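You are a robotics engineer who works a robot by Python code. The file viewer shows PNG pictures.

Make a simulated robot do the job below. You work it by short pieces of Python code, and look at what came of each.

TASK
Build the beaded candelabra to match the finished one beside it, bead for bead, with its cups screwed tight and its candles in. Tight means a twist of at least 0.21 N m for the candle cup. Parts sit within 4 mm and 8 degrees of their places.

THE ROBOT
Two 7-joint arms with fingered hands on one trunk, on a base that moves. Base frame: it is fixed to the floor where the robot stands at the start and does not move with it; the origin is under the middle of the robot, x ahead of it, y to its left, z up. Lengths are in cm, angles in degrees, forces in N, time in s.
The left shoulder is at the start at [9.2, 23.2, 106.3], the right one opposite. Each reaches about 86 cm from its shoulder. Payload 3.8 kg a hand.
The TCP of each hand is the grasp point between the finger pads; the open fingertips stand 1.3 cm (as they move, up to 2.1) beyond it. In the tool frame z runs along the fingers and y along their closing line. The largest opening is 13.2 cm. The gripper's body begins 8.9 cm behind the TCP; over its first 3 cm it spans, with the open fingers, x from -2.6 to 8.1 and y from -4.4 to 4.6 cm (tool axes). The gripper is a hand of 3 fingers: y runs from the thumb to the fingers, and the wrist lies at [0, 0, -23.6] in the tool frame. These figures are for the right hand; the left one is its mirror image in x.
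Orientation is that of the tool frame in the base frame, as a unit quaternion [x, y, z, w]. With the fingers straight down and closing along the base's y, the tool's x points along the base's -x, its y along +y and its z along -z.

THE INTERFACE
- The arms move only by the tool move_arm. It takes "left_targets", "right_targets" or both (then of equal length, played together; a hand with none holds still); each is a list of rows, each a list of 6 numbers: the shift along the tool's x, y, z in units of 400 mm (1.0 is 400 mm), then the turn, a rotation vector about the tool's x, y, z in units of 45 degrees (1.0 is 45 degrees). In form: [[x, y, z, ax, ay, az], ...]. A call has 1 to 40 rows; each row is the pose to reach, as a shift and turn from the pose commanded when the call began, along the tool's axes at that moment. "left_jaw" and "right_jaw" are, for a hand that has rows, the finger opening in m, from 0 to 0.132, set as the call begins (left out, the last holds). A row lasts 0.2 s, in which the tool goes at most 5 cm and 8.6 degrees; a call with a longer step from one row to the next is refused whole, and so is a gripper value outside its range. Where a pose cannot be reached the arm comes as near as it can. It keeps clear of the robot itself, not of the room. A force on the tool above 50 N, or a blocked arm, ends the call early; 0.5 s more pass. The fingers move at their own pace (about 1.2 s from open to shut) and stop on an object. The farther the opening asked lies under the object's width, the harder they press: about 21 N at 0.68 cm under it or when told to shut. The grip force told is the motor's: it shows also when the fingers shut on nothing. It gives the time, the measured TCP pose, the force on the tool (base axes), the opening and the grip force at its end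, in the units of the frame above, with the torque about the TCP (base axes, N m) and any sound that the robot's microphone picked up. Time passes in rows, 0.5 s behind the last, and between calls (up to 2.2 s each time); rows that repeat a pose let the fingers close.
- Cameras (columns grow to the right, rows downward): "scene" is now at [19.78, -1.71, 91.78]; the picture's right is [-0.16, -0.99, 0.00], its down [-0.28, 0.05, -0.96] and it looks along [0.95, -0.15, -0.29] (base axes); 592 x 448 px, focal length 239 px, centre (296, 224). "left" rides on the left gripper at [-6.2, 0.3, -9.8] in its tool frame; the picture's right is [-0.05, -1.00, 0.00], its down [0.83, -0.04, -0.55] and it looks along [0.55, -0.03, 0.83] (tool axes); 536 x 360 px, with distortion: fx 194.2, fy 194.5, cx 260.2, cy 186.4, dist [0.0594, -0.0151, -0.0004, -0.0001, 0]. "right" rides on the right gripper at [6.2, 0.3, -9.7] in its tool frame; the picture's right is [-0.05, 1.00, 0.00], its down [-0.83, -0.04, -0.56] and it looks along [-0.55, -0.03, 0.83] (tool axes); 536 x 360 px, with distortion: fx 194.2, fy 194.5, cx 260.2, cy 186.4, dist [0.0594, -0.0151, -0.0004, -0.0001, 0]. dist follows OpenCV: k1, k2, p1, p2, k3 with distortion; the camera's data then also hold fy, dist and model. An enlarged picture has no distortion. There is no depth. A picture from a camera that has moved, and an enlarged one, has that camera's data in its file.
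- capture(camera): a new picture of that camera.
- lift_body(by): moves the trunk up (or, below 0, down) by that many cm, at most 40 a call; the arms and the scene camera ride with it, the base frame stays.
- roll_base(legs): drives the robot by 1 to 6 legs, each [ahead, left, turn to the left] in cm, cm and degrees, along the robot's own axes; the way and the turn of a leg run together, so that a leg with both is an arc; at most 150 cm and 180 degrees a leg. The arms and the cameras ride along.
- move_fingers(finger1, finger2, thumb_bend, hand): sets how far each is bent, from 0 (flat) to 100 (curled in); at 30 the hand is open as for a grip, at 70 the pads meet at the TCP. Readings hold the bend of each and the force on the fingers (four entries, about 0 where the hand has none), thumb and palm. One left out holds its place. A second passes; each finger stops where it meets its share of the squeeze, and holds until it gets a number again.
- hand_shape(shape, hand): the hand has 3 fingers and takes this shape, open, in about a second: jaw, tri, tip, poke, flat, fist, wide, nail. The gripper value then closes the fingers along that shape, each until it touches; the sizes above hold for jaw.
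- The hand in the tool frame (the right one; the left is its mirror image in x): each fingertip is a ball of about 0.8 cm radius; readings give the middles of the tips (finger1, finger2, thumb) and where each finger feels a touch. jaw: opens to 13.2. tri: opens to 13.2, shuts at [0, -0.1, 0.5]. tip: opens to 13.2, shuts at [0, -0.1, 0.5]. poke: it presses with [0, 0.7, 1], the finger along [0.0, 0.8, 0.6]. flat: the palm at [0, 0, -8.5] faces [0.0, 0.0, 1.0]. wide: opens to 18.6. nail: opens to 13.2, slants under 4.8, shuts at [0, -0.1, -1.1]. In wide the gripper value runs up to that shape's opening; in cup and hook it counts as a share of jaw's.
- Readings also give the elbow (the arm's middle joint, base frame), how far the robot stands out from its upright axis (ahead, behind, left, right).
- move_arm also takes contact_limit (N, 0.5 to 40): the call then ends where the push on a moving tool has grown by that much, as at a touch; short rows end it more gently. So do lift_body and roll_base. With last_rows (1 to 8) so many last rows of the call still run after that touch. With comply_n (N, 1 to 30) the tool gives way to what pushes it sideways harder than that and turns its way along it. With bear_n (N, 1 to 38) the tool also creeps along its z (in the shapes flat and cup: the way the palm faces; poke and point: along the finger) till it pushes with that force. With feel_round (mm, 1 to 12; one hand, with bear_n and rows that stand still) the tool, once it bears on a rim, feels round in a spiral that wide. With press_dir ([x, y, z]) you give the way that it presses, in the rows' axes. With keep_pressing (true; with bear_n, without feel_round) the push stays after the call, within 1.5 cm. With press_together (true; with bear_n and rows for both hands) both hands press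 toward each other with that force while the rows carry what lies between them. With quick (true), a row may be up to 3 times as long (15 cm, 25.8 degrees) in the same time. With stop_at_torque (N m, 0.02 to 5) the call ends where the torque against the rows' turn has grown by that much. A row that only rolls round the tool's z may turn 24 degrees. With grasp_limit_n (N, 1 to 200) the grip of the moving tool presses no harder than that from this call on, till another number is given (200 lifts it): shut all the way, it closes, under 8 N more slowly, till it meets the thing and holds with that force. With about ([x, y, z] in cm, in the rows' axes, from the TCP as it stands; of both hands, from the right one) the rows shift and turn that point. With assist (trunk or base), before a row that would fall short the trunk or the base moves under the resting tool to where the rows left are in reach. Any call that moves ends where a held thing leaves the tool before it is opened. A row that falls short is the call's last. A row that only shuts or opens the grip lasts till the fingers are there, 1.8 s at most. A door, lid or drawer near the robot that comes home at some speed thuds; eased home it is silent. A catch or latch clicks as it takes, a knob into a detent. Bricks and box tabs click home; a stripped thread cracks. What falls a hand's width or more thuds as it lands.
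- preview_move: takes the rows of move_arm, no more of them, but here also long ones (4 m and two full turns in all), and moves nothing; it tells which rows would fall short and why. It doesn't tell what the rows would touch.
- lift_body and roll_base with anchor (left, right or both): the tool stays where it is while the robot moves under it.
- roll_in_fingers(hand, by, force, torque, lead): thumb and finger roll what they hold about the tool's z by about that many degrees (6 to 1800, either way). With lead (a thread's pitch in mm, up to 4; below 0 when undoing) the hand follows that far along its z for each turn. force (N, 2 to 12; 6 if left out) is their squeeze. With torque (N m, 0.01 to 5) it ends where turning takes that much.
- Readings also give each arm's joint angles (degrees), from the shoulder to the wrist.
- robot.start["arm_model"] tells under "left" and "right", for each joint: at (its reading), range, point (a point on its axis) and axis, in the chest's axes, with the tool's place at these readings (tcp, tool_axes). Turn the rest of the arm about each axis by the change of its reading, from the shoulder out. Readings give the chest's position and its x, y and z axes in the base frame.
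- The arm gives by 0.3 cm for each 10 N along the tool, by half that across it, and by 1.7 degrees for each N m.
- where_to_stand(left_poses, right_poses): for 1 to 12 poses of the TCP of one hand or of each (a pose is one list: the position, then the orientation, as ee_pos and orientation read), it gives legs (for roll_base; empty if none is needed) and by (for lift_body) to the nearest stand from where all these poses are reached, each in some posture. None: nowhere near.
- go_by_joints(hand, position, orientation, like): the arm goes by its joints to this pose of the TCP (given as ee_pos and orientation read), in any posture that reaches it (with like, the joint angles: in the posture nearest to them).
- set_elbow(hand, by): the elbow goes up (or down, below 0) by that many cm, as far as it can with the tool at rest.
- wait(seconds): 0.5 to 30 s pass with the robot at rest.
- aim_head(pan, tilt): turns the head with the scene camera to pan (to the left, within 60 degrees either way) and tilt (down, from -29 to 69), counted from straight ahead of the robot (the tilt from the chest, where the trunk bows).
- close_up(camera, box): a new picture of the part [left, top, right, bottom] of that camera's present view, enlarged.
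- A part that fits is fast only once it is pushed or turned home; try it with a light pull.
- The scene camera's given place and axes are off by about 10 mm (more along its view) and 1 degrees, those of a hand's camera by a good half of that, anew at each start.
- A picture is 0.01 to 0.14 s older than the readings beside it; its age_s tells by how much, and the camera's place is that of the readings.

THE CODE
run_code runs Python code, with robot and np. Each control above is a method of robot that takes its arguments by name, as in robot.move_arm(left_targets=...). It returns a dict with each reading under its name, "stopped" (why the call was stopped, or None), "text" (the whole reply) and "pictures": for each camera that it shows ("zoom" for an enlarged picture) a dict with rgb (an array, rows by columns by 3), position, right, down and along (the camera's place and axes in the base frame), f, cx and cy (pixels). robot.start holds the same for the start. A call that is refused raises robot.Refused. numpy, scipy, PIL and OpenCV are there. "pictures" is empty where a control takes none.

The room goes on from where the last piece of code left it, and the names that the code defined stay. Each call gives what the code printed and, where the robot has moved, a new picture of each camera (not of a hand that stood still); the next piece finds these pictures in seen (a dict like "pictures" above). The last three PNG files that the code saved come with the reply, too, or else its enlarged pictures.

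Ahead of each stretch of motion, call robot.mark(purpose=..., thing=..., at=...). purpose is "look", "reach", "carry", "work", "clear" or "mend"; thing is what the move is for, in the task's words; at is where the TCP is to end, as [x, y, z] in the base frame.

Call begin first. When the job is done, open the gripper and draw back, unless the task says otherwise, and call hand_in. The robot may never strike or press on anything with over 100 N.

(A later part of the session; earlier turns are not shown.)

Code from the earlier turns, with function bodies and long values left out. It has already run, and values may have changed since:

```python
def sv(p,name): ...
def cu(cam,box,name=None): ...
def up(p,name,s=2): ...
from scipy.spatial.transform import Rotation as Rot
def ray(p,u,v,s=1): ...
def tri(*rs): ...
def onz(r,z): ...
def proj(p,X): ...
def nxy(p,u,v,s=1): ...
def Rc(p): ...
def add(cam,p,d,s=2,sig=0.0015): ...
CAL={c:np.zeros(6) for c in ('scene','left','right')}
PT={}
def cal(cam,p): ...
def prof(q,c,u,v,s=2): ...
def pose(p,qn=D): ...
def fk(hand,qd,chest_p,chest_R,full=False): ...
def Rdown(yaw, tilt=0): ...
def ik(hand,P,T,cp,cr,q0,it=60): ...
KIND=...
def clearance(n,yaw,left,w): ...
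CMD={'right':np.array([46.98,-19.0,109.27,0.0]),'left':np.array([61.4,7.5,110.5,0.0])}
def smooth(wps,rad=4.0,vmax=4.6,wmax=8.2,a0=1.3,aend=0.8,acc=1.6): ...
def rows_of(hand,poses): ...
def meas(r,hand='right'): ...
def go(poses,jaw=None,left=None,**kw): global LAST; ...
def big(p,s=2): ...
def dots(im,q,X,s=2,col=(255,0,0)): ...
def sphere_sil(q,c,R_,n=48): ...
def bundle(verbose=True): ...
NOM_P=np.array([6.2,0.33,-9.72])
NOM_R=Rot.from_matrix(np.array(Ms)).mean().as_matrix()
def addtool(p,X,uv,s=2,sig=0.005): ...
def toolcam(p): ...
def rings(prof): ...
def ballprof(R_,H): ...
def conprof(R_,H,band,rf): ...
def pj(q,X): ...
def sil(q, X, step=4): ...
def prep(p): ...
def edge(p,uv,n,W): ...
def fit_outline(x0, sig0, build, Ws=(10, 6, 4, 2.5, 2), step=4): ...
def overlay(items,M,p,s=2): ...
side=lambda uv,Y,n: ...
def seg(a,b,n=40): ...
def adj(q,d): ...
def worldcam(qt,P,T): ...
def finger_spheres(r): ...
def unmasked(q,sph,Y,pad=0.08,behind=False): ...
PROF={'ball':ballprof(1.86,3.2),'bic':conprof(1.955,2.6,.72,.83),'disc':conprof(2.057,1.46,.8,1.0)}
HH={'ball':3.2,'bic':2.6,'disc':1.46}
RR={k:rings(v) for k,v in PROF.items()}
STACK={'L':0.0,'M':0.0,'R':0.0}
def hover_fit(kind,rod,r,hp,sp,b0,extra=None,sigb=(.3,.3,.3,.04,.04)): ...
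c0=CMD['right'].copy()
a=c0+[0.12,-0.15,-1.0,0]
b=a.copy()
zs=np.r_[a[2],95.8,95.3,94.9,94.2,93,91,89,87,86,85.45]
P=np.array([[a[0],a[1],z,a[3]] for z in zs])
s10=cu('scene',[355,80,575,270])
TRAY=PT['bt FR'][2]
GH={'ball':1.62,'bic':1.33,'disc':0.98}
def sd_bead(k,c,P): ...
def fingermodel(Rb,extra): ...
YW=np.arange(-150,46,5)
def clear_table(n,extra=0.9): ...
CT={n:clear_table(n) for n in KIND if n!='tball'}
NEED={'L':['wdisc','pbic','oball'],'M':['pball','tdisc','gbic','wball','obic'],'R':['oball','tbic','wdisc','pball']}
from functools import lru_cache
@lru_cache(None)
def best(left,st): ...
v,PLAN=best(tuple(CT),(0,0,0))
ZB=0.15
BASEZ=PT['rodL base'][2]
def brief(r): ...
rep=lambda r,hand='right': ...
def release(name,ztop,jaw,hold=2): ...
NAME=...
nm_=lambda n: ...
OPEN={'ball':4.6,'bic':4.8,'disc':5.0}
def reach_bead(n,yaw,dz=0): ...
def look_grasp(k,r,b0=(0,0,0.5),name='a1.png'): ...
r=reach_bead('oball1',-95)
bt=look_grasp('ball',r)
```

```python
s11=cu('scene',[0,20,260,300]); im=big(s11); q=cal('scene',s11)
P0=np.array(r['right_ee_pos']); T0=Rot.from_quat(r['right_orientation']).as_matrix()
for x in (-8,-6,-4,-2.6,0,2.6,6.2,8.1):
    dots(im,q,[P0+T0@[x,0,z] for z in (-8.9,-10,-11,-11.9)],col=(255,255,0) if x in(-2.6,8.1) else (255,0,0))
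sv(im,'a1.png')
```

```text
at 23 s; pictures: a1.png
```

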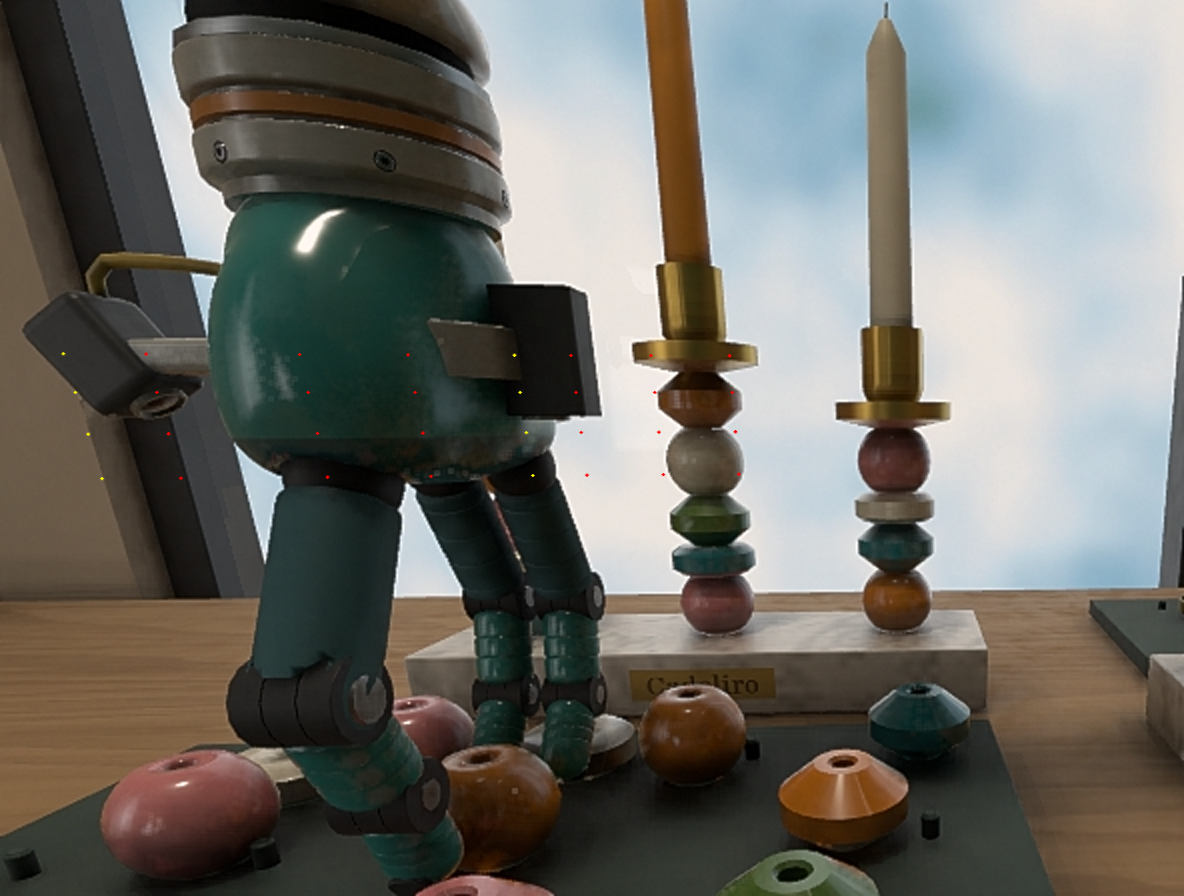

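```python
YROD={'L':-80,'M':-90,'R':-90}
OFFS={'L':np.array([0.15,0.0]),'M':np.array([0.1,0.0]),'R':np.array([0.1,0.0])}   # command minus true place, learnt on the way
def grip(name,lim=11,shift=None):
    c=CMD['right'].copy()
    if shift is not None: c[:3]+=shift
    r=go([c],jaw=0,grasp_limit_n=lim); print('   tips',r['right_fingertips'],'touch',r.get('right_touch')); return r
def carry(name,rod,bt,H,gap=1.0,yaw=None):
    c=CMD['right'].copy(); yaw=YROD[rod] if yaw is None else yaw; tip=PT['rod%s top'%rod]
    off=Rdown(yaw)@np.array(bt); hv=np.r_[tip[:2]-off[:2]+OFFS[rod],tip[2]+gap+H/2+bt[2]+ZB,yaw]
    zc=max(hv[2]+2.0,(PT['rodM top'][2] if rod=='R' else tip[2])+2.2+H/2+bt[2])
    a=c+[0,0,8,0]; e=np.r_[hv[0],hv[1]+(1.0 if rod!='L' else 2),zc,yaw]
    if rod=='L': wp=[c,a,e,hv]; rad=[4,3]
    else:
        mid=np.r_[min(60.5,(c[0]+hv[0])/2+2),-17,zc,c[3]+(yaw-c[3])*min(1,1.15*abs(c[1]+17)/abs(c[1]-hv[1]))]; wp=[c,a,mid,e,hv]; rad=[4,7,3]
    robot.mark(purpose='carry',thing=name,at=list(hv[:3]))
    return go(smooth(wp,rad=rad,a0=0.8))
def box_around(cam,X,w,h):
    p=robot.capture(camera=cam)['pictures'][cam]; u,v=proj(cal(cam,p),X)[0]; H_,W_=p['rgb'].shape[:2]
    u=np.clip(u,w/2,W_-w/2); v=np.clip(v,h/2,H_-h/2); return [int(u-w/2),int(v-h/2),int(u+w/2),int(v+h/2)]
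def hover_fit(kind,rod,r,b0,sigb=(.3,.3,.3,.04,.04),extra=None,bw=(110,84),show='a2.png',Ws=(14,8,4,2.5,2)):
    P0=np.array(r['right_ee_pos']); T0=Rot.from_quat(r['right_orientation']).as_matrix(); fs=finger_spheres(r)
    hw=cu('right',[100,20,420,260]); hc=cu('right',[185,105,345,245]); sw=cu('scene',[365,80,590,250]); sc=cu('scene',box_around('scene',PT['rod%s top'%rod]+[0,0,1.8],*bw))
    qtw,qtc=toolcam(hw),toolcam(hc); qsw,qsc=cal('scene',sw),cal('scene',sc)
    C=[PT[k] for k in ('base FL','base BL','base FR')]; C.append(C[1]+C[2]-C[0])
    Lr={k:PT['rod%s top'%k][2]-BASEZ for k in 'LMR'}
    rods={k:rings([(.262,min(STACK[k]+.4,Lr[k]-1.4)),(.262,Lr[k]-1.3)])+np.r_[PT['rod%s top'%k][:2],BASEZ] for k in 'LMR'}
    tips={k:rings([(.29,-.5),(.29,-.13),(.19,0)])+PT['rod%s top'%k] for k in 'LMR'}
    st=[(np.r_[PT['rod%s top'%k][:2],BASEZ+h],2.95 if h>Lr[k]-2.5 else 2.15) for k in 'LMR' for h in np.arange(1,STACK[k]-0.5,1.0)]+OCC
    def pose(x):
        T=Rot.from_rotvec(x[3:6]).as_matrix()@T0; P=P0+x[:3]
        return P,T,P+T@x[12:15],T@Rot.from_rotvec([x[15],x[16],0]).as_matrix()@np.diag([-1,1,-1])
    def build(x):
        P,T,B,Rb=pose(x); qh=worldcam(qtw,P,T); qc=worldcam(qtc,P,T); qs=adj(qsw,x[6:12]); qz=adj(qsc,x[6:12]); X=RR[kind]@Rb.T+B
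        sph=[(P+T@c,R_) for c,R_ in fs]; own=sph+[(B,np.linalg.norm(RR[kind],axis=1).max())]
        it=[(hc,qc,X,lambda uv,Y,n:unmasked(qc,sph,Y),'hull'),(sc,qz,X,lambda uv,Y,n:unmasked(qz,sph,Y,behind=True),'hull')]
        it.append((sc,qz,tips[rod],lambda uv,Y,n:(n[:,1]<-0.8)|((np.abs(n[:,0])>0.9)),'hull'))
        if STACK[rod]<Lr[rod]-2: it.append((sc,qz,rods[rod],lambda uv,Y,n:(np.abs(n[:,0])>0.9),'hull'))
        for k in 'LMR':
            if STACK[k]<Lr[k]-0.2: it.append((sw,qs,tips[k],lambda uv,Y,n:n[:,1]<-0.8,'hull'))
            if STACK[k]<Lr[k]-2: it.append((sw,qs,rods[k],lambda uv,Y,n:(np.abs(n[:,0])>0.9)&(Y[:,2]>84),'hull'))
        if STACK[rod]<7: it.append((hc,qc,rods[rod],lambda uv,Y,n:(np.abs(n[:,0])>0.95)&unmasked(qc,own+st,Y,0),'hull'))
        for k in 'LMR':
            if k!=rod and STACK[k]<Lr[k]-2: it.append((hw,qh,rods[k],lambda uv,Y,n:(np.abs(n[:,0])>0.8)&unmasked(qh,own+st,Y,0),'hull'))
        for a,b in ((0,1),(0,2),(1,3),(2,3)): it.append((hw,qh,seg(C[a],C[b],30 if (a,b) in((0,1),(2,3)) else 80),lambda uv,Y,n:unmasked(qh,own+st,Y,.2),'line'))
        if extra: it+=extra(B,Rb,hc,qc,sc,qz,sph,hw,qh,sw,qs,own)
        return it
    x0=np.r_[np.zeros(12),b0,0,0]; x0[:3]=(np.r_[CMD['right'][:2]-OFFS[rod],CMD['right'][2]-ZB]-P0)*0.6
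    sg=np.r_[[.15]*3,[.002]*3,[.08]*3,[.0015]*3,sigb]
    x,M,rs=fit_outline(x0,sg,build,Ws=Ws)
    P,T,B,Rb=pose(x); it=build(x)
    bot=B-Rb[:,2]*HH[kind]/2; d=PT['rod%s top'%rod]-bot
    print('cmd-true',(CMD['right'][:3]-P).round(2),'rot',np.degrees(x[3:6]).round(2),'scene',x[6:9].round(2),'| in tool',x[12:15].round(2),'tilt',np.degrees(Rb[:2,2]).round(1),'n',[len(a) for a in rs][:2],'med',[round(float(np.median(np.abs(a))),2) for a in rs if len(a)])
    print('bottom->tip',d.round(2),'centre->tip',(PT['rod%s top'%rod]-B).round(2))
    a_,b_=overlay(it,M,hc,1),overlay(it,M,sc,1); w_=overlay(it,M,hw,1)
    im=np.zeros((714,536+592,3),np.uint8); im[:357,:536]=a_; im[357:,:536]=w_; im[:448,536:]=b_; sv(im[:448] if show=='small' else im,'a2.png')
    return dict(x=x,P=P,T=T,B=B,Rb=Rb,d=d,dc=PT['rod%s top'%rod]-B,kind=kind,rod=rod,pics=(hw,hc,sw,sc),med=[float(np.median(np.abs(a))) for a in rs[:2]])
OCC=[(np.r_[PT[w][:2],z],1.2) for w in ('wick','wick2','wick3') for z in np.arange(82,94,1.2)]
r=grip('orange ball bead')
r=carry('orange ball bead','R',bt,3.2)
F=hover_fit('ball','R',r,bt)
```

```text
t 24.6 stop None pos [ 56.56   8.25  81.81 -95.11] err [ 0.1  -0.18  0.23 -0.11] F [-1.0, -0.6, 0.3] Tq [-0.01, 0.02, -0.04] w 2.64 gf 7.8 ff [3.1, 4.5, 0.1, 0.0, 8.8, 0.1] 
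   tips [[1.25, 2.18, 0.56], [-1.18, 2.22, 0.66], [-0.04, -2.4, 0.54]] touch [[0.85, 1.64, 0.58], [-0.8, 1.82, 0.6], [0.01, -1.69, 0.59]]
t 28.2 stop None pos [ 60.3  -40.17  96.52 -90.32] err [-0.13 -0.23 -0.08 -0.32] F [0.9, 0.5, -0.5] Tq [-0.01, 0.02, 0.03] w 2.67 gf 8.0 ff [3.9, 5.3, 0.1, 0.1, 8.4, 0.0] 
cmd-true [0.31 0.15 0.28] rot [ 0.02  0.01 -0.02] scene [0.03 0.03 0.01] | in tool [0.03 0.09 0.62] tilt [ 0.1 -0.3] n [84, 98] med [0.25, 0.28, 0.51, 0.27, 0.16, 0.18, 0.09, 0.09, 0.12, 0.17, 0.55, 0.09, 0.03, 0.71]
bottom->tip [ 0.07  0.15 -0.81] centre->tip [ 0.07  0.16 -2.41]
at 28 s; pictures: scene, right, a2.png
```

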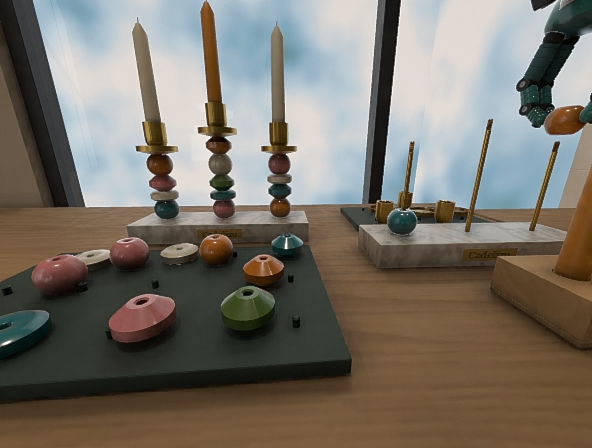

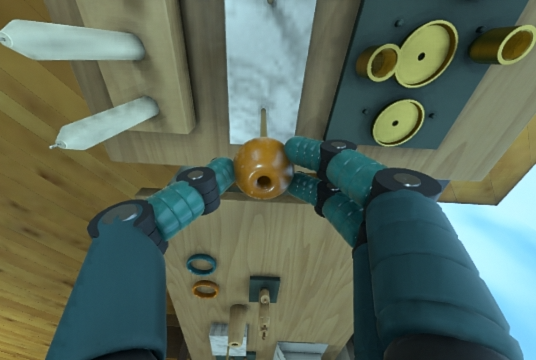

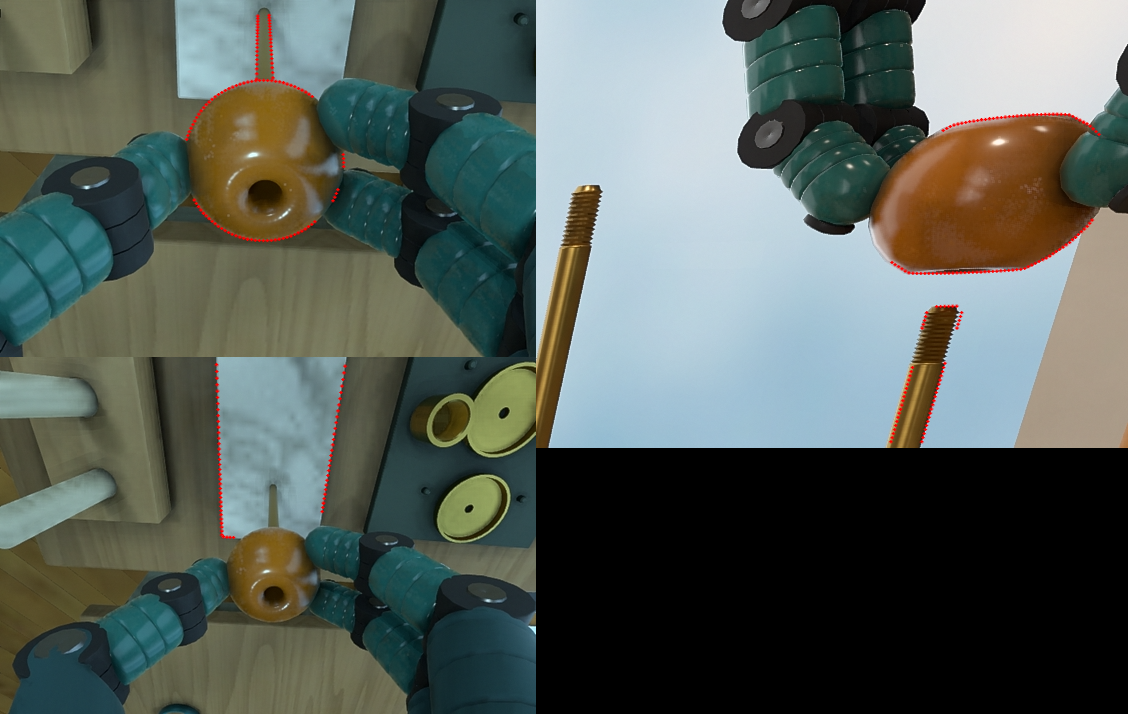

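```python
def thread(name,F,corr=(0,0),lim=5):
    k,rod=F['kind'],F['rod']; c0=CMD['right'].copy(); dz=c0[2]-F['P'][2]; d=(F['d'][:2]+F['dc'][:2])/2+np.array(corr)
    zt=c0[2]+F['d'][2]                       # command height at which the hole meets the tip
    seat=c0[2]+(BASEZ+STACK[rod]+HH[k]/2-F['B'][2])+0.08
    ze=max(seat,PT['rod%s top'%rod][2]-8.1+dz)
    zs=[(c0[2]+zt)/2+0.1,zt+0.05,zt-0.35]+list(np.linspace(zt-0.35,ze+0.3,max(2,int(np.ceil((zt-ze)/1.5))+1))[1:])+[ze]
    zs=[z for z in zs[:-1] if z>ze+0.05]+[ze]
    P=np.array([[c0[0]+d[0],c0[1]+d[1],z,c0[3]] for z in zs])
    robot.mark(purpose='carry',thing=name,at=list(P[-1,:3]))
    r=go(P,contact_limit=lim); print('   left to slide',round(ze-seat+0.08,2))
    if r['stopped'] is None:
        OFFS[rod]=0.3*OFFS[rod]+0.7*(c0[:2]-F['P'][:2])
    return r
r=thread('orange ball bead',F,(0.02,0.02))
if r['stopped'] is None:
    s_=cu('scene',[365,80,590,250],'a2.png')
    r=release('orange ball bead',98.5,4.8); STACK['R']=3.2
    r=reach_bead('tbic',-90)
    bt=look_grasp('bic',r)
```

```text
t 33.3 stop None pos [ 60.22 -39.86  85.53 -90.4 ] err [-0.3  -0.1   0.06 -0.4 ] F [0.9, -1.3, 0.9] Tq [-0.02, -0.06, 0.0] w 2.6 gf 11.0 ff [4.9, 6.3, 0.0, 0.1, 8.2, 0.1] 
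   left to slide 1.58
t 35.9 stop None pos [ 60.33 -39.74  98.6  -90.4 ] err [-0.19  0.02  0.1  -0.4 ] F [-0.2, 0.2, -0.3] Tq [0.0, -0.01, -0.04] w 4.88 gf 0.0 ff [0.0, 0.0, 0.0, 0.0, 0.0, 0.0] 
t 39.3 stop None pos [ 62.17  -5.45  81.4  -90.4 ] err [ 0.1  -0.21  0.11 -0.4 ] F [0.0, 0.5, -0.4] Tq [0.0, 0.03, 0.05] w 4.88 gf 0.0 ff [0.0, 0.0, 0.0, 0.0, 0.0, 0.0] 
in tool [ 0.2  -0.15  0.39] 135 0.21
at 39 s; pictures: scene, right, a2.png, a1.png
```

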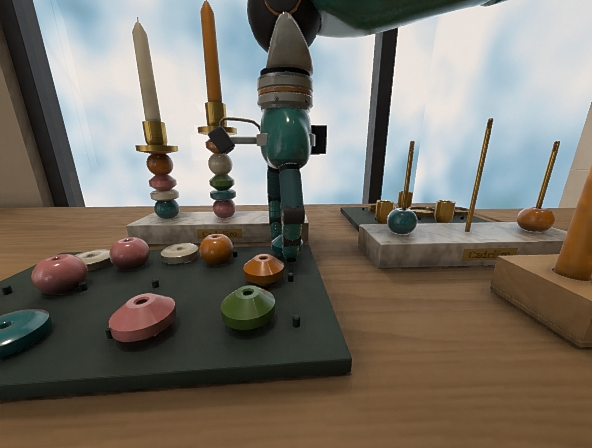

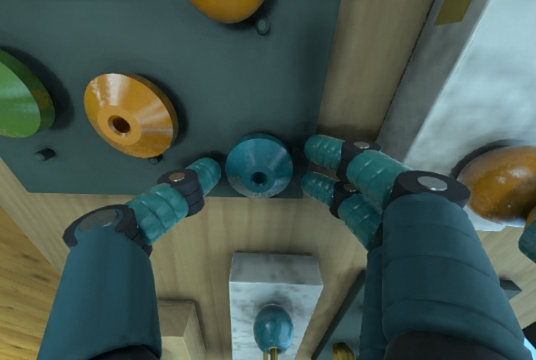

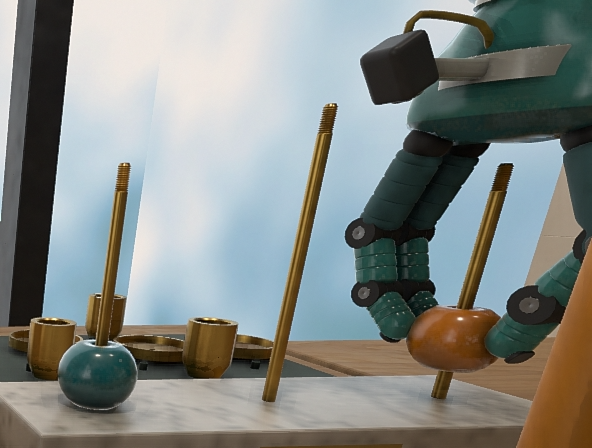

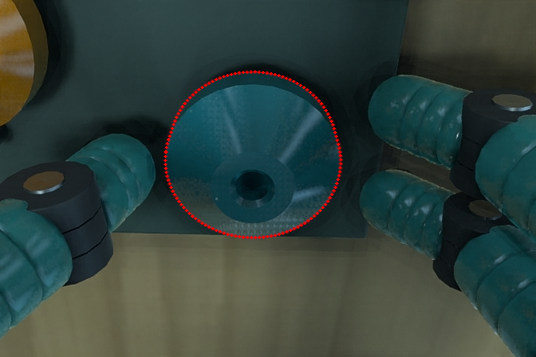

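```python
def centre_shift(bt,z0=0.55):
    o=NOM_P+NOM_R@CAL['right'][:3]; d=bt-o; zz=(bt[2]+z0)/2; p=o+d*(zz-o[2])/d[2]
    s=0.8*np.r_[p[:2],0]; 
    if np.linalg.norm(s)<0.1: s*=0
    return Rdown(CMD['right'][3])@s,p-s
sh,b1=centre_shift(bt)
r=grip('teal double-cone bead',shift=sh)
r=carry('teal double-cone bead','R',b1+[0,0.08,0.05],2.6)
F=hover_fit('bic','R',r,b1+[0,0.08,0.05])
```

```text
t 40.0 stop None pos [ 62.11  -5.35  81.48 -90.4 ] err [ 0.17 -0.24  0.19 -0.4 ] F [0.2, -0.3, -0.4] Tq [0.01, 0.0, -0.02] w 3.75 gf 0.0 ff [0.0, 0.3, 0.1, 0.1, 0.1, 0.0] 
   tips [[1.29, 2.6, 0.47], [-1.3, 2.58, 0.52], [0.01, -2.83, 0.38]] touch None
t 43.2 stop None pos [ 60.36 -40.1   96.04 -90.32] err [-0.11 -0.28 -0.22 -0.32] F [-0.4, -0.7, -0.6] Tq [-0.05, 0.01, 0.01] w 0.0 gf 11.2 ff [0.0, 0.0, 0.1, 0.0, 0.0, 0.0] 
cmd-true [0.19 0.19 0.49] rot [-0.04  0.09  0.02] scene [0.02 0.06 0.01] | in tool [-0.15  0.34  0.27] tilt [ 0.5 -0.6] n [17, 5] med [0.97, 0.09, 0.44, 0.33, 0.15, 0.28, 0.19, 0.24, 0.28, 0.56, 0.69, 0.11, 0.14, 0.13]
bottom->tip [-0.34  0.25 -0.91] centre->tip [-0.35  0.26 -2.21]
at 43 s; pictures: scene, right, a2.png
```

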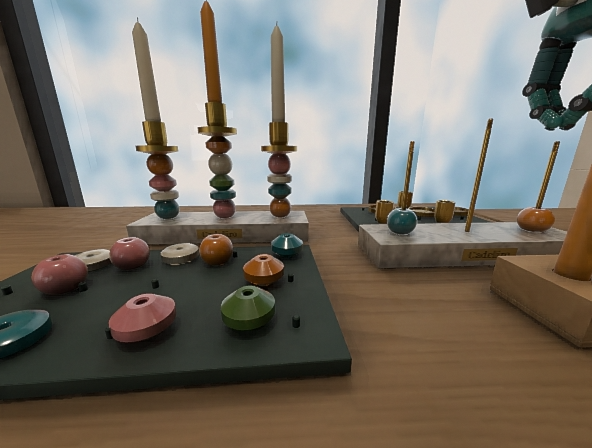

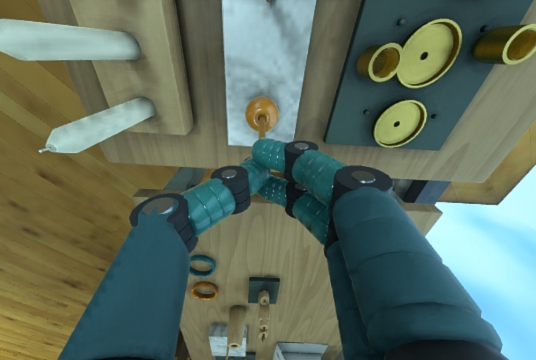

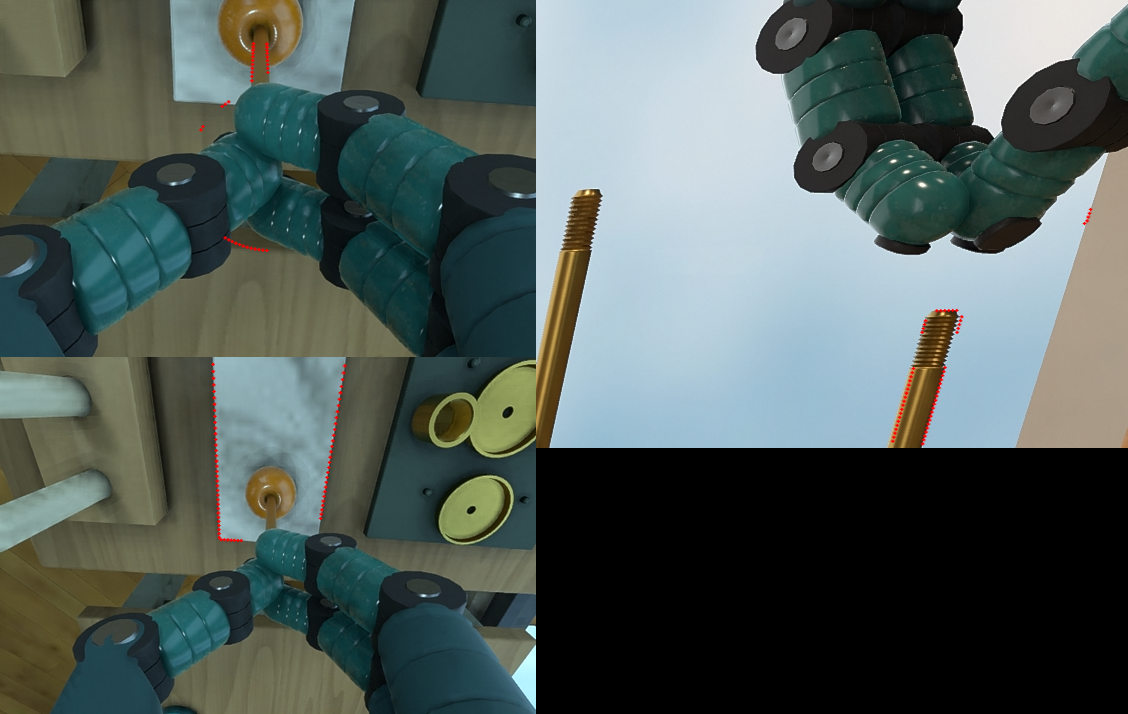

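```python
def check_tray(names,box=[150,205,320,335],name='a1.png'):
    sp=cu('scene',box); q=cal('scene',sp); it=[];Mm=[]
    for n in names:
        k=KIND[n]; c=np.r_[PT[n][:2],TRAY+HH[k]/2]
        bd=lambda x:[(sp,q,RR[k]+c+np.r_[x,0],None,'hull')]
        x,M,rs=fit_outline(np.zeros(2),np.array([.3,.3]),bd,Ws=(6,3,2)); print(n,x.round(2),np.median(np.abs(rs[0])).round(2)); it+=bd(x*0);Mm+=M
    sv(overlay(it,Mm,sp,2),name)
check_tray(['tbic','obic','gbic','oball2'])
```

```text
tbic [0.07 0.03] 1.43
obic [ 0.02 -0.02] 0.74
gbic [-0.02 -0.  ] 0.67
oball2 [0.06 0.01] 1.21
at 43 s; pictures: a1.png
```

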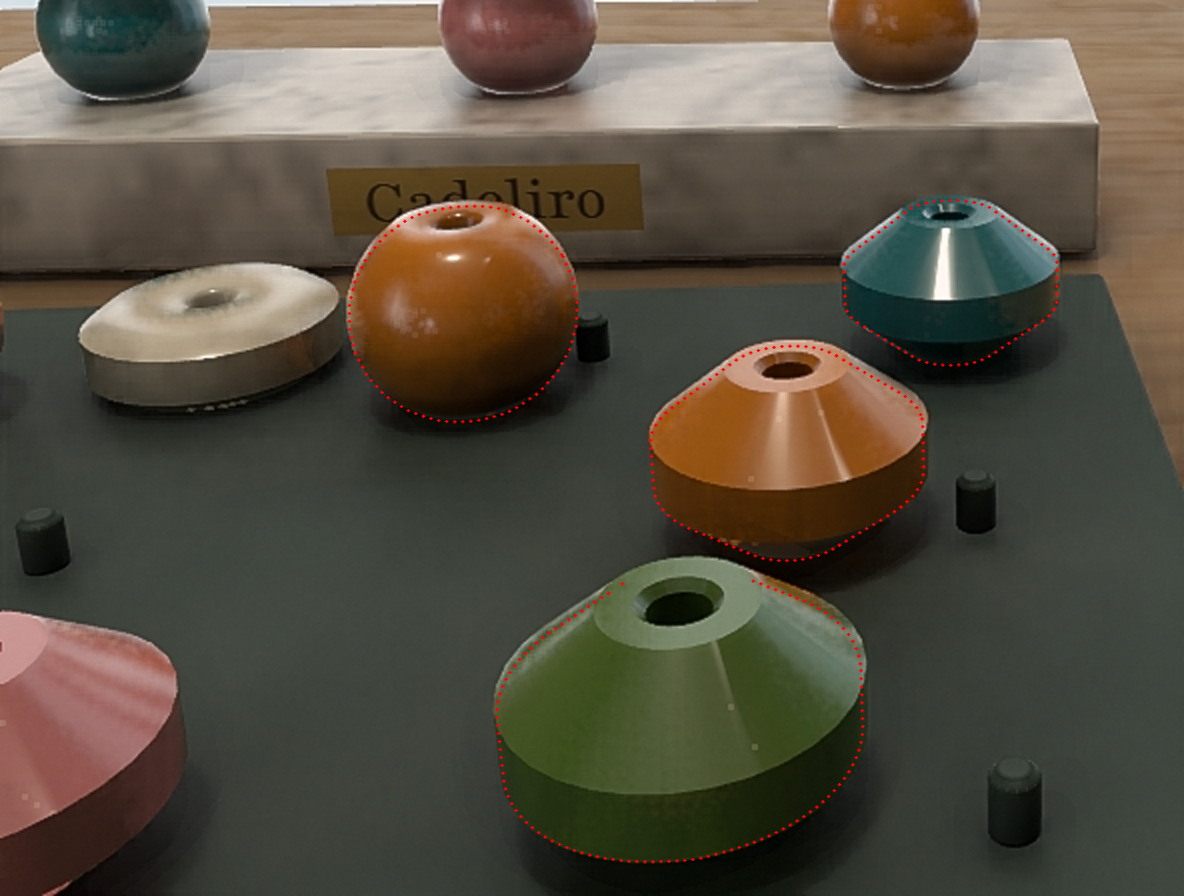

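```python
TRAY=79.38
PICK=np.array([-0.05,0.1])
def grip(name,lim=11,wmin=1.5):
    r=go([CMD['right'].copy()],jaw=0,grasp_limit_n=lim); print('   tips',r['right_fingertips'],'touch',r.get('right_touch'))
    ff=r['right_finger forces']
    assert r['right_width']>wmin and r['right_gripper_force']>3 and ff[4]>1.0, 'no grip'
    return r
def reach_bead(n,yaw,dz=0,purpose='reach'):
    k=KIND[n]; c=CMD['right'].copy(); g=np.r_[PT[n][:2]+PICK*(PT[n][1]<10),TRAY+GH[k]+0.5+ZB+dz,yaw]
    a=g.copy(); a[2]=89.5
    mid=np.r_[min(60.5,(c[0]+g[0])/2+2),-15,max(99.5,c[2]),c[3]+(yaw-c[3])*abs(c[1]+15)/abs(c[1]-g[1])]
    wp=[c,mid,a,g]; rad=[8,4]
    if c[1]>-25: mid[1]=c[1]+4; mid[2]=c[2]+0.5; mid[3]=c[3]; mid[0]=c[0]-0.5; rad=[3,4]; wp=[c,mid,a,g]
    elif c[1]<-35 and c[2]<98.4: wp=[c,c+[0,3,99-c[2],0],mid,a,g]; rad=[3,8,4]
    P=smooth(wp,rad=rad,aend=0.5,acc=1.3)
    robot.mark(purpose=purpose,thing=nm_(n),at=list(g[:3]))
    return go(P,jaw=OPEN[k])
r=reach_bead('tbic',-90,purpose='mend')
bt=look_grasp('bic',r)
assert np.abs(bt-[0,0,.5]).max()<0.35
r=grip('teal double-cone bead')
b1=bt*[.7,.5,1]+[0,0.08,0.05]
r=carry('teal double-cone bead','R',b1,2.6)
F=hover_fit('bic','R',r,b1)
```

```text
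t 46.3 stop None pos [ 62.04  -5.15  81.26 -90.49] err [ 0.02 -0.01 -0.1  -0.49] F [-0.3, -0.4, -0.2] Tq [-0.01, 0.01, -0.02] w 4.72 gf 0.0 ff [0.0, 0.1, 0.0, 0.0, 0.0, 0.0] 
in tool [-0.07  0.06  0.22] 134 0.18
t 47.6 stop None pos [ 62.04  -5.16  81.31 -90.49] err [ 0.02 -0.02 -0.05 -0.49] F [0.3, 0.1, 0.0] Tq [-0.04, 0.01, -0.03] w 3.17 gf 6.7 ff [2.2, 3.4, 0.0, 0.0, 6.1, 0.0] 
   tips [[1.13, 2.2, 0.44], [-1.18, 2.59, 0.47], [-0.03, -2.42, 0.47]] touch [[0.8, 1.71, 0.51], [-1.1, 2.02, 0.51], [-0.08, -1.83, 0.42]]
t 50.8 stop None pos [ 60.27 -40.06  96.28 -90.32] err [-0.14 -0.32  0.27 -0.32] F [-0.4, -0.3, -1.2] Tq [0.02, -0.01, 0.0] w 3.04 gf 11.1 ff [4.4, 5.9, 0.0, 0.0, 10.5, 0.0] 
cmd-true [0.24 0.29 0.1 ] rot [ 0.05 -0.03 -0.02] scene [0.02 0.05 0.01] | in tool [-0.12  0.13  0.29] tilt [-0.4 -1.1] n [88, 84] med [0.17, 0.28, 0.37, 0.46, 0.09, 0.18, 0.16, 0.12, 0.28, 0.49, 0.58, 0.07, 0.1, 1.91]
bottom->tip [-0.04  0.23 -1.03] centre->tip [-0.03  0.25 -2.33]
at 51 s; pictures: scene, right, a1.png, a2.png
```

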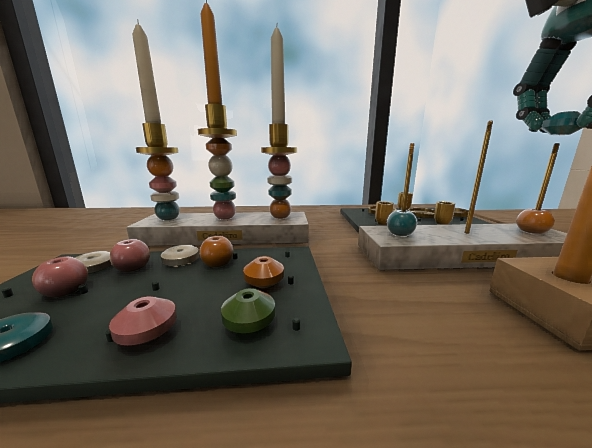

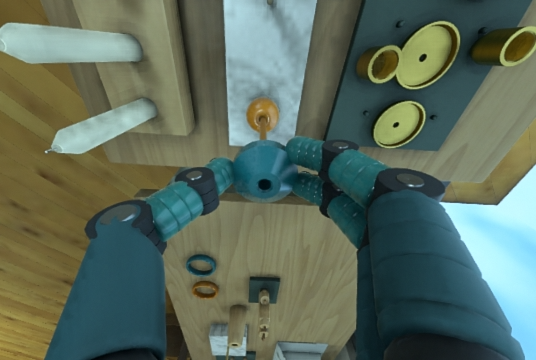

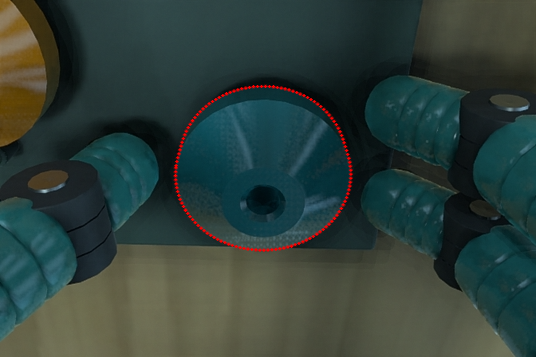

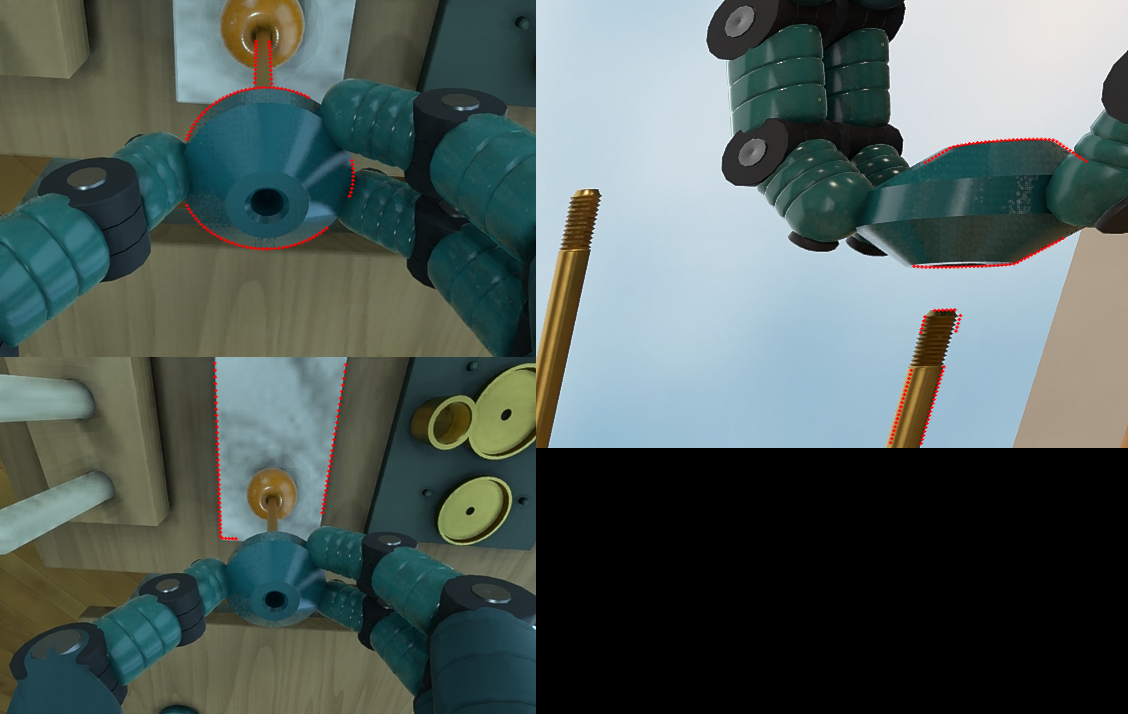

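```python
ON={'L':['ball'],'M':[],'R':['ball']}
HIST=[]
def stack_parts(k):
    z=BASEZ; out=[]
    for kd in ON[k]:
        out.append((kd,z+HH[kd]/2)); z+=HH[kd] if kd!='pan' else 0.6
    return out
def hover_fit(kind,rod,r,b0,sigb=(.3,.3,.3,.04,.04),extra=None,bw=(110,84),show='full',Ws=(14,8,4,2.5,2),hbox=[185,80,345,235],zs=1.8):
    P0=np.array(r['right_ee_pos']); T0=Rot.from_quat(r['right_orientation']).as_matrix(); fs=finger_spheres(r)
    hw=cu('right',[100,20,420,260]); hc=cu('right',hbox); sw=cu('scene',[365,80,590,250]); sc=cu('scene',box_around('scene',PT['rod%s top'%rod]+[0,0,zs],*bw))
    qtw,qtc=toolcam(hw),toolcam(hc); qsw,qsc=cal('scene',sw),cal('scene',sc)
    C=[PT[k] for k in ('base FL','base BL','base FR')]; C.append(C[1]+C[2]-C[0])
    Lr={k:PT['rod%s top'%k][2]-BASEZ for k in 'LMR'}
    rods={k:rings([(.262,min(STACK[k]+.4,Lr[k]-1.4)),(.262,Lr[k]-1.3)])+np.r_[PT['rod%s top'%k][:2],BASEZ] for k in 'LMR'}
    tips={k:rings([(.28,-.5),(.28,-.13),(.19,0)])+PT['rod%s top'%k] for k in 'LMR'}
    st=[(np.r_[PT['rod%s top'%k][:2],BASEZ+h],2.95 if h>Lr[k]-2.5 else 2.15) for k in 'LMR' for h in np.arange(1,STACK[k]-0.5,1.0)]+OCC
    def pose(x):
        T=Rot.from_rotvec(x[3:6]).as_matrix()@T0; P=P0+x[:3]
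        return P,T,P+T@x[12:15],T@Rot.from_rotvec([x[15],x[16],0]).as_matrix()@np.diag([-1,1,-1])
    def build(x):
        P,T,B,Rb=pose(x); qh=worldcam(qtw,P,T); qc=worldcam(qtc,P,T); qs=adj(qsw,x[6:12]); qz=adj(qsc,x[6:12]); X=RR[kind]@Rb.T+B; e=np.r_[x[17:19],0]
        sph=[(P+T@c,R_) for c,R_ in fs]; own=sph+[(B,np.linalg.norm(RR[kind],axis=1).max())]
        it=[(hc,qc,X,lambda uv,Y,n:unmasked(qc,sph,Y),'hull'),(sc,qz,X,lambda uv,Y,n:unmasked(qz,sph,Y,behind=True),'hull')]
        it.append((sc,qz,tips[rod]+e,lambda uv,Y,n:(n[:,1]<-0.8)|((np.abs(n[:,0])>0.9)),'hull'))
        if STACK[rod]<Lr[rod]-2: it.append((sc,qz,rods[rod]+e,lambda uv,Y,n:(np.abs(n[:,0])>0.9),'hull'))
        for k in 'LMR':
            if k==rod: continue
            if STACK[k]<Lr[k]-0.2: it.append((sw,qs,tips[k],lambda uv,Y,n:n[:,1]<-0.8,'hull'))
            if STACK[k]<Lr[k]-2: it.append((sw,qs,rods[k],lambda uv,Y,n:(np.abs(n[:,0])>0.9)&(Y[:,2]>84),'hull'))
        if STACK[rod]<7: it.append((hc,qc,rods[rod]+e,lambda uv,Y,n:(np.abs(n[:,0])>0.95)&unmasked(qc,own,Y,0),'hull'))
        sp_=stack_parts(rod)
        for j,(kd,zc) in enumerate(sp_):
            c=np.r_[PT['rod%s top'%rod][:2],zc]+e; ab=[(np.r_[c[:2],z2],np.linalg.norm(RR[k2],axis=1).max()-.1) for k2,z2 in sp_[j+1:]]
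            if j==0 or j==len(sp_)-1: it.append((hc,qc,RR[kd]+c,lambda uv,Y,n,ab=ab:(n[:,1]<0.3)&unmasked(qc,own+ab,Y,0),'hull'))
        for a,b in ((0,1),(0,2),(1,3),(2,3)): it.append((hw,qh,seg(C[a],C[b],30 if (a,b) in((0,1),(2,3)) else 80),lambda uv,Y,n:unmasked(qh,own+st,Y,.1),'line'))
        if extra: it+=extra(B,Rb,hc,qc,sc,qz,sph,hw,qh,sw,qs,own)
        return it
    x0=np.r_[np.zeros(12),b0,0,0,0,0]; x0[:3]=(np.r_[CMD['right'][:2]-OFFS[rod],CMD['right'][2]-ZB]-P0)*0.6
    sg=np.r_[[.15]*3,[.002]*3,[.08]*3,[.0015]*3,sigb,.06,.06]
    x,M,rs=fit_outline(x0,sg,build,Ws=Ws)
    P,T,B,Rb=pose(x); it=build(x); tip=PT['rod%s top'%rod]+np.r_[x[17:19],0]
    bot=B-Rb[:,2]*HH[kind]/2; d=tip-bot
    print('cmd-true',(CMD['right'][:3]-P).round(2),'rot',np.degrees(x[3:6]).round(2),'scene',x[6:9].round(2),'rod',x[17:19].round(2),'| in tool',x[12:15].round(2),'tilt',np.degrees(Rb[:2,2]).round(1),'n',[len(a) for a in rs][:2],'med',[round(float(np.median(np.abs(a))),1) for a in rs if len(a)])
    print('bottom->tip',d.round(2),'centre->tip',(tip-B).round(2))
    a_,b_=overlay(it,M,hc,1),overlay(it,M,sc,1)
    im=np.zeros((448,536+592,3),np.uint8); im[:357,:536]=a_; im[:448,536:]=b_; sv(im,'a2.png')
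    F=dict(x=x,P=P-np.r_[x[17:19],0],T=T,B=B,Rb=Rb,d=d,dc=tip-B,kind=kind,rod=rod,pics=(hw,hc,sw,sc),med=[float(np.median(np.abs(a))) for a in rs[:2]],n=[len(a) for a in rs[:2]],cmd=CMD['right'].copy())
    HIST.append(F); return F
F=hover_fit('bic','R',r,F['x'][12:15])
```

```text
cmd-true [0.25 0.16 0.09] rot [ 0.13 -0.15 -0.03] scene [0.03 0.02 0.02] rod [0.01 0.02] | in tool [-0.13  0.13  0.31] tilt [-0.7 -0.9] n [81, 85] med [0.2, 0.4, 0.2, 0.2, 0.1, 0.1, 0.2, 0.2, 0.7, 0.7, 0.1, 0.1, 0.3]
bottom->tip [-0.02  0.13 -1.02] centre->tip [-0.    0.15 -2.32]
at 51 s; pictures: a2.png
```

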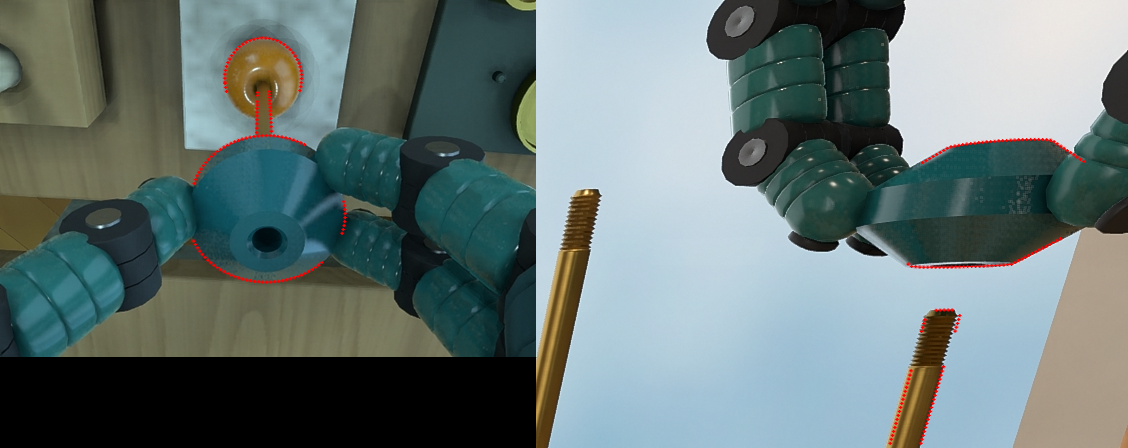

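```python
def seated(rod,k): ON[rod].append(k); STACK[rod]+=HH[k]
r=thread('teal double-cone bead',F,(0.0,0.03))
assert r['stopped'] is None
s_=cu('scene',[365,80,590,250],'a2.png')
r=release('teal double-cone bead',98.5,5.0); seated('R','bic')
r=reach_bead('wdisc2',-90,dz=0.2)
bt=look_grasp('disc',r,(0,0,.8))
```

```text
t 55.3 stop None pos [ 60.31 -39.85  86.33 -90.32] err [-0.09 -0.27 -0.03 -0.32] F [-0.4, 0.0, 2.5] Tq [0.01, -0.05, 0.02] w 3.05 gf 11.4 ff [4.3, 6.6, 0.0, 0.0, 11.0, 0.0] 
   left to slide 0.08
t 58.0 stop None pos [ 60.07 -39.46  98.42 -90.32] err [-0.33  0.12 -0.08 -0.32] F [-0.9, 0.9, 0.0] Tq [-0.02, -0.01, 0.03] w 4.99 gf 0.1 ff [0.0, 0.0, 0.1, 0.0, 0.0, 0.0] 
t 61.6 stop None pos [ 62.91   7.63  81.26 -90.32] err [-0.14 -0.37  0.05 -0.32] F [1.1, -0.6, -0.4] Tq [0.05, -0.05, -0.01] w 4.99 gf 0.0 ff [0.0, 0.1, 0.1, 0.0, 0.0, 0.0] 
in tool [0.15 0.23 0.91] 137 0.13
at 62 s; pictures: scene, right, a2.png, a1.png
```

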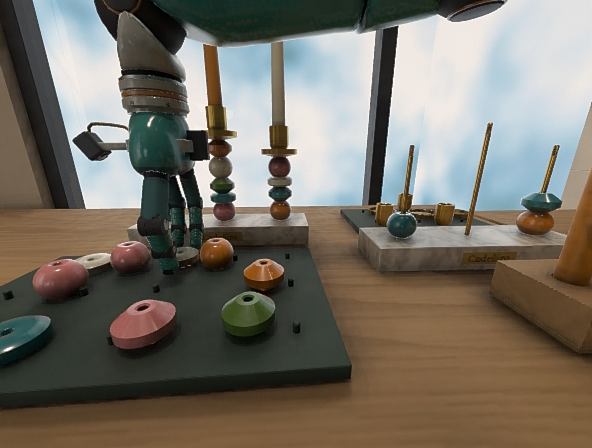

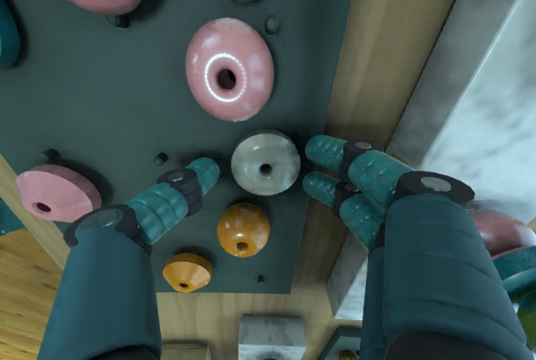

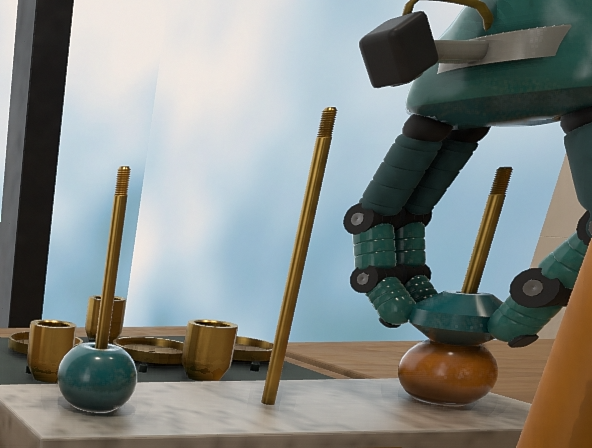

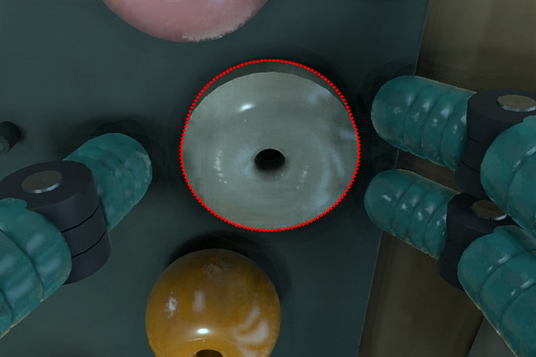

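```python
def grip(name,lim=11,wmin=1.5,shift=None):
    c=CMD['right'].copy()
    if shift is None: r=go([c],jaw=0,grasp_limit_n=lim)
    else:
        c[:3]+=Rdown(c[3])@np.array(shift); r=go([c]*5,jaw=0,grasp_limit_n=lim)
    print('   tips',r['right_fingertips'],'touch',r.get('right_touch'))
    ff=r['right_finger forces']
    assert r['right_width']>wmin and r['right_gripper_force']>3 and ff[4]>1.0, 'no grip'
    return r
sh=np.array([0.12,0.2,0.15])
r=grip('white disc bead',shift=sh)
b1=bt-sh+[0,0.05,0]
r=carry('white disc bead','R',b1,1.46,gap=1.2)
F=hover_fit('disc','R',r,b1)
```

```text
t 63.1 stop None pos [ 63.2    7.84  81.17 -90.32] err [-0.05 -0.28  0.11 -0.32] F [-1.9, 0.4, -0.4] Tq [-0.01, 0.03, -0.01] w 3.31 gf 8.6 ff [2.2, 3.6, 0.1, 0.0, 7.6, 0.0] 
   tips [[1.23, 2.3, 0.51], [-1.19, 2.58, 0.48], [-0.03, -2.53, 0.4]] touch [[0.8, 1.81, 0.73], [-0.98, 2.05, 0.75], [-0.09, -1.9, 0.72]]
t 64.2 stop stopped in row 4 (right hand): the held thing left the tool; the commanded pose is now the measured one pos [ 63.53   7.62  84.49 -90.32] err [  3.09  47.4  -11.63  -0.32] F [0.8, 0.0, 0.4] Tq [-0.01, 0.01, 0.04] w 1.11 gf 0.1 ff [0.0, 0.1, 0.0, 0.0, 0.0, 0.0] ['stopped in row 4 (right hand): the held thing left the tool; the commanded pose is now the measured one']
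cmd-true [ -1.26 -18.75   4.68] rot [-0.02 -0.02  0.05] scene [0.02 0.03 0.1 ] rod [ 0.01 -0.01] | in tool [-0.15  0.26  1.12] tilt [-0.8 -1.5] n [31, 0] med [0.8, 0.4, 0.4, 0.2, 0.3, 0.2, 0.1, 0.7, 1.5, 0.8]
bottom->tip [ -1.69 -18.75   3.69] centre->tip [ -1.68 -18.73   2.96]
numpy/_core/fromnumeric.py:3860: RuntimeWarning: Mean of empty slice.
  return _methods._mean(a, axis=axis, dtype=dtype,
numpy/_core/_methods.py:144: RuntimeWarning: invalid value encountered in scalar divide
  ret = ret.dtype.type(ret / rcount)
at 64 s; pictures: scene, right, a2.png
```

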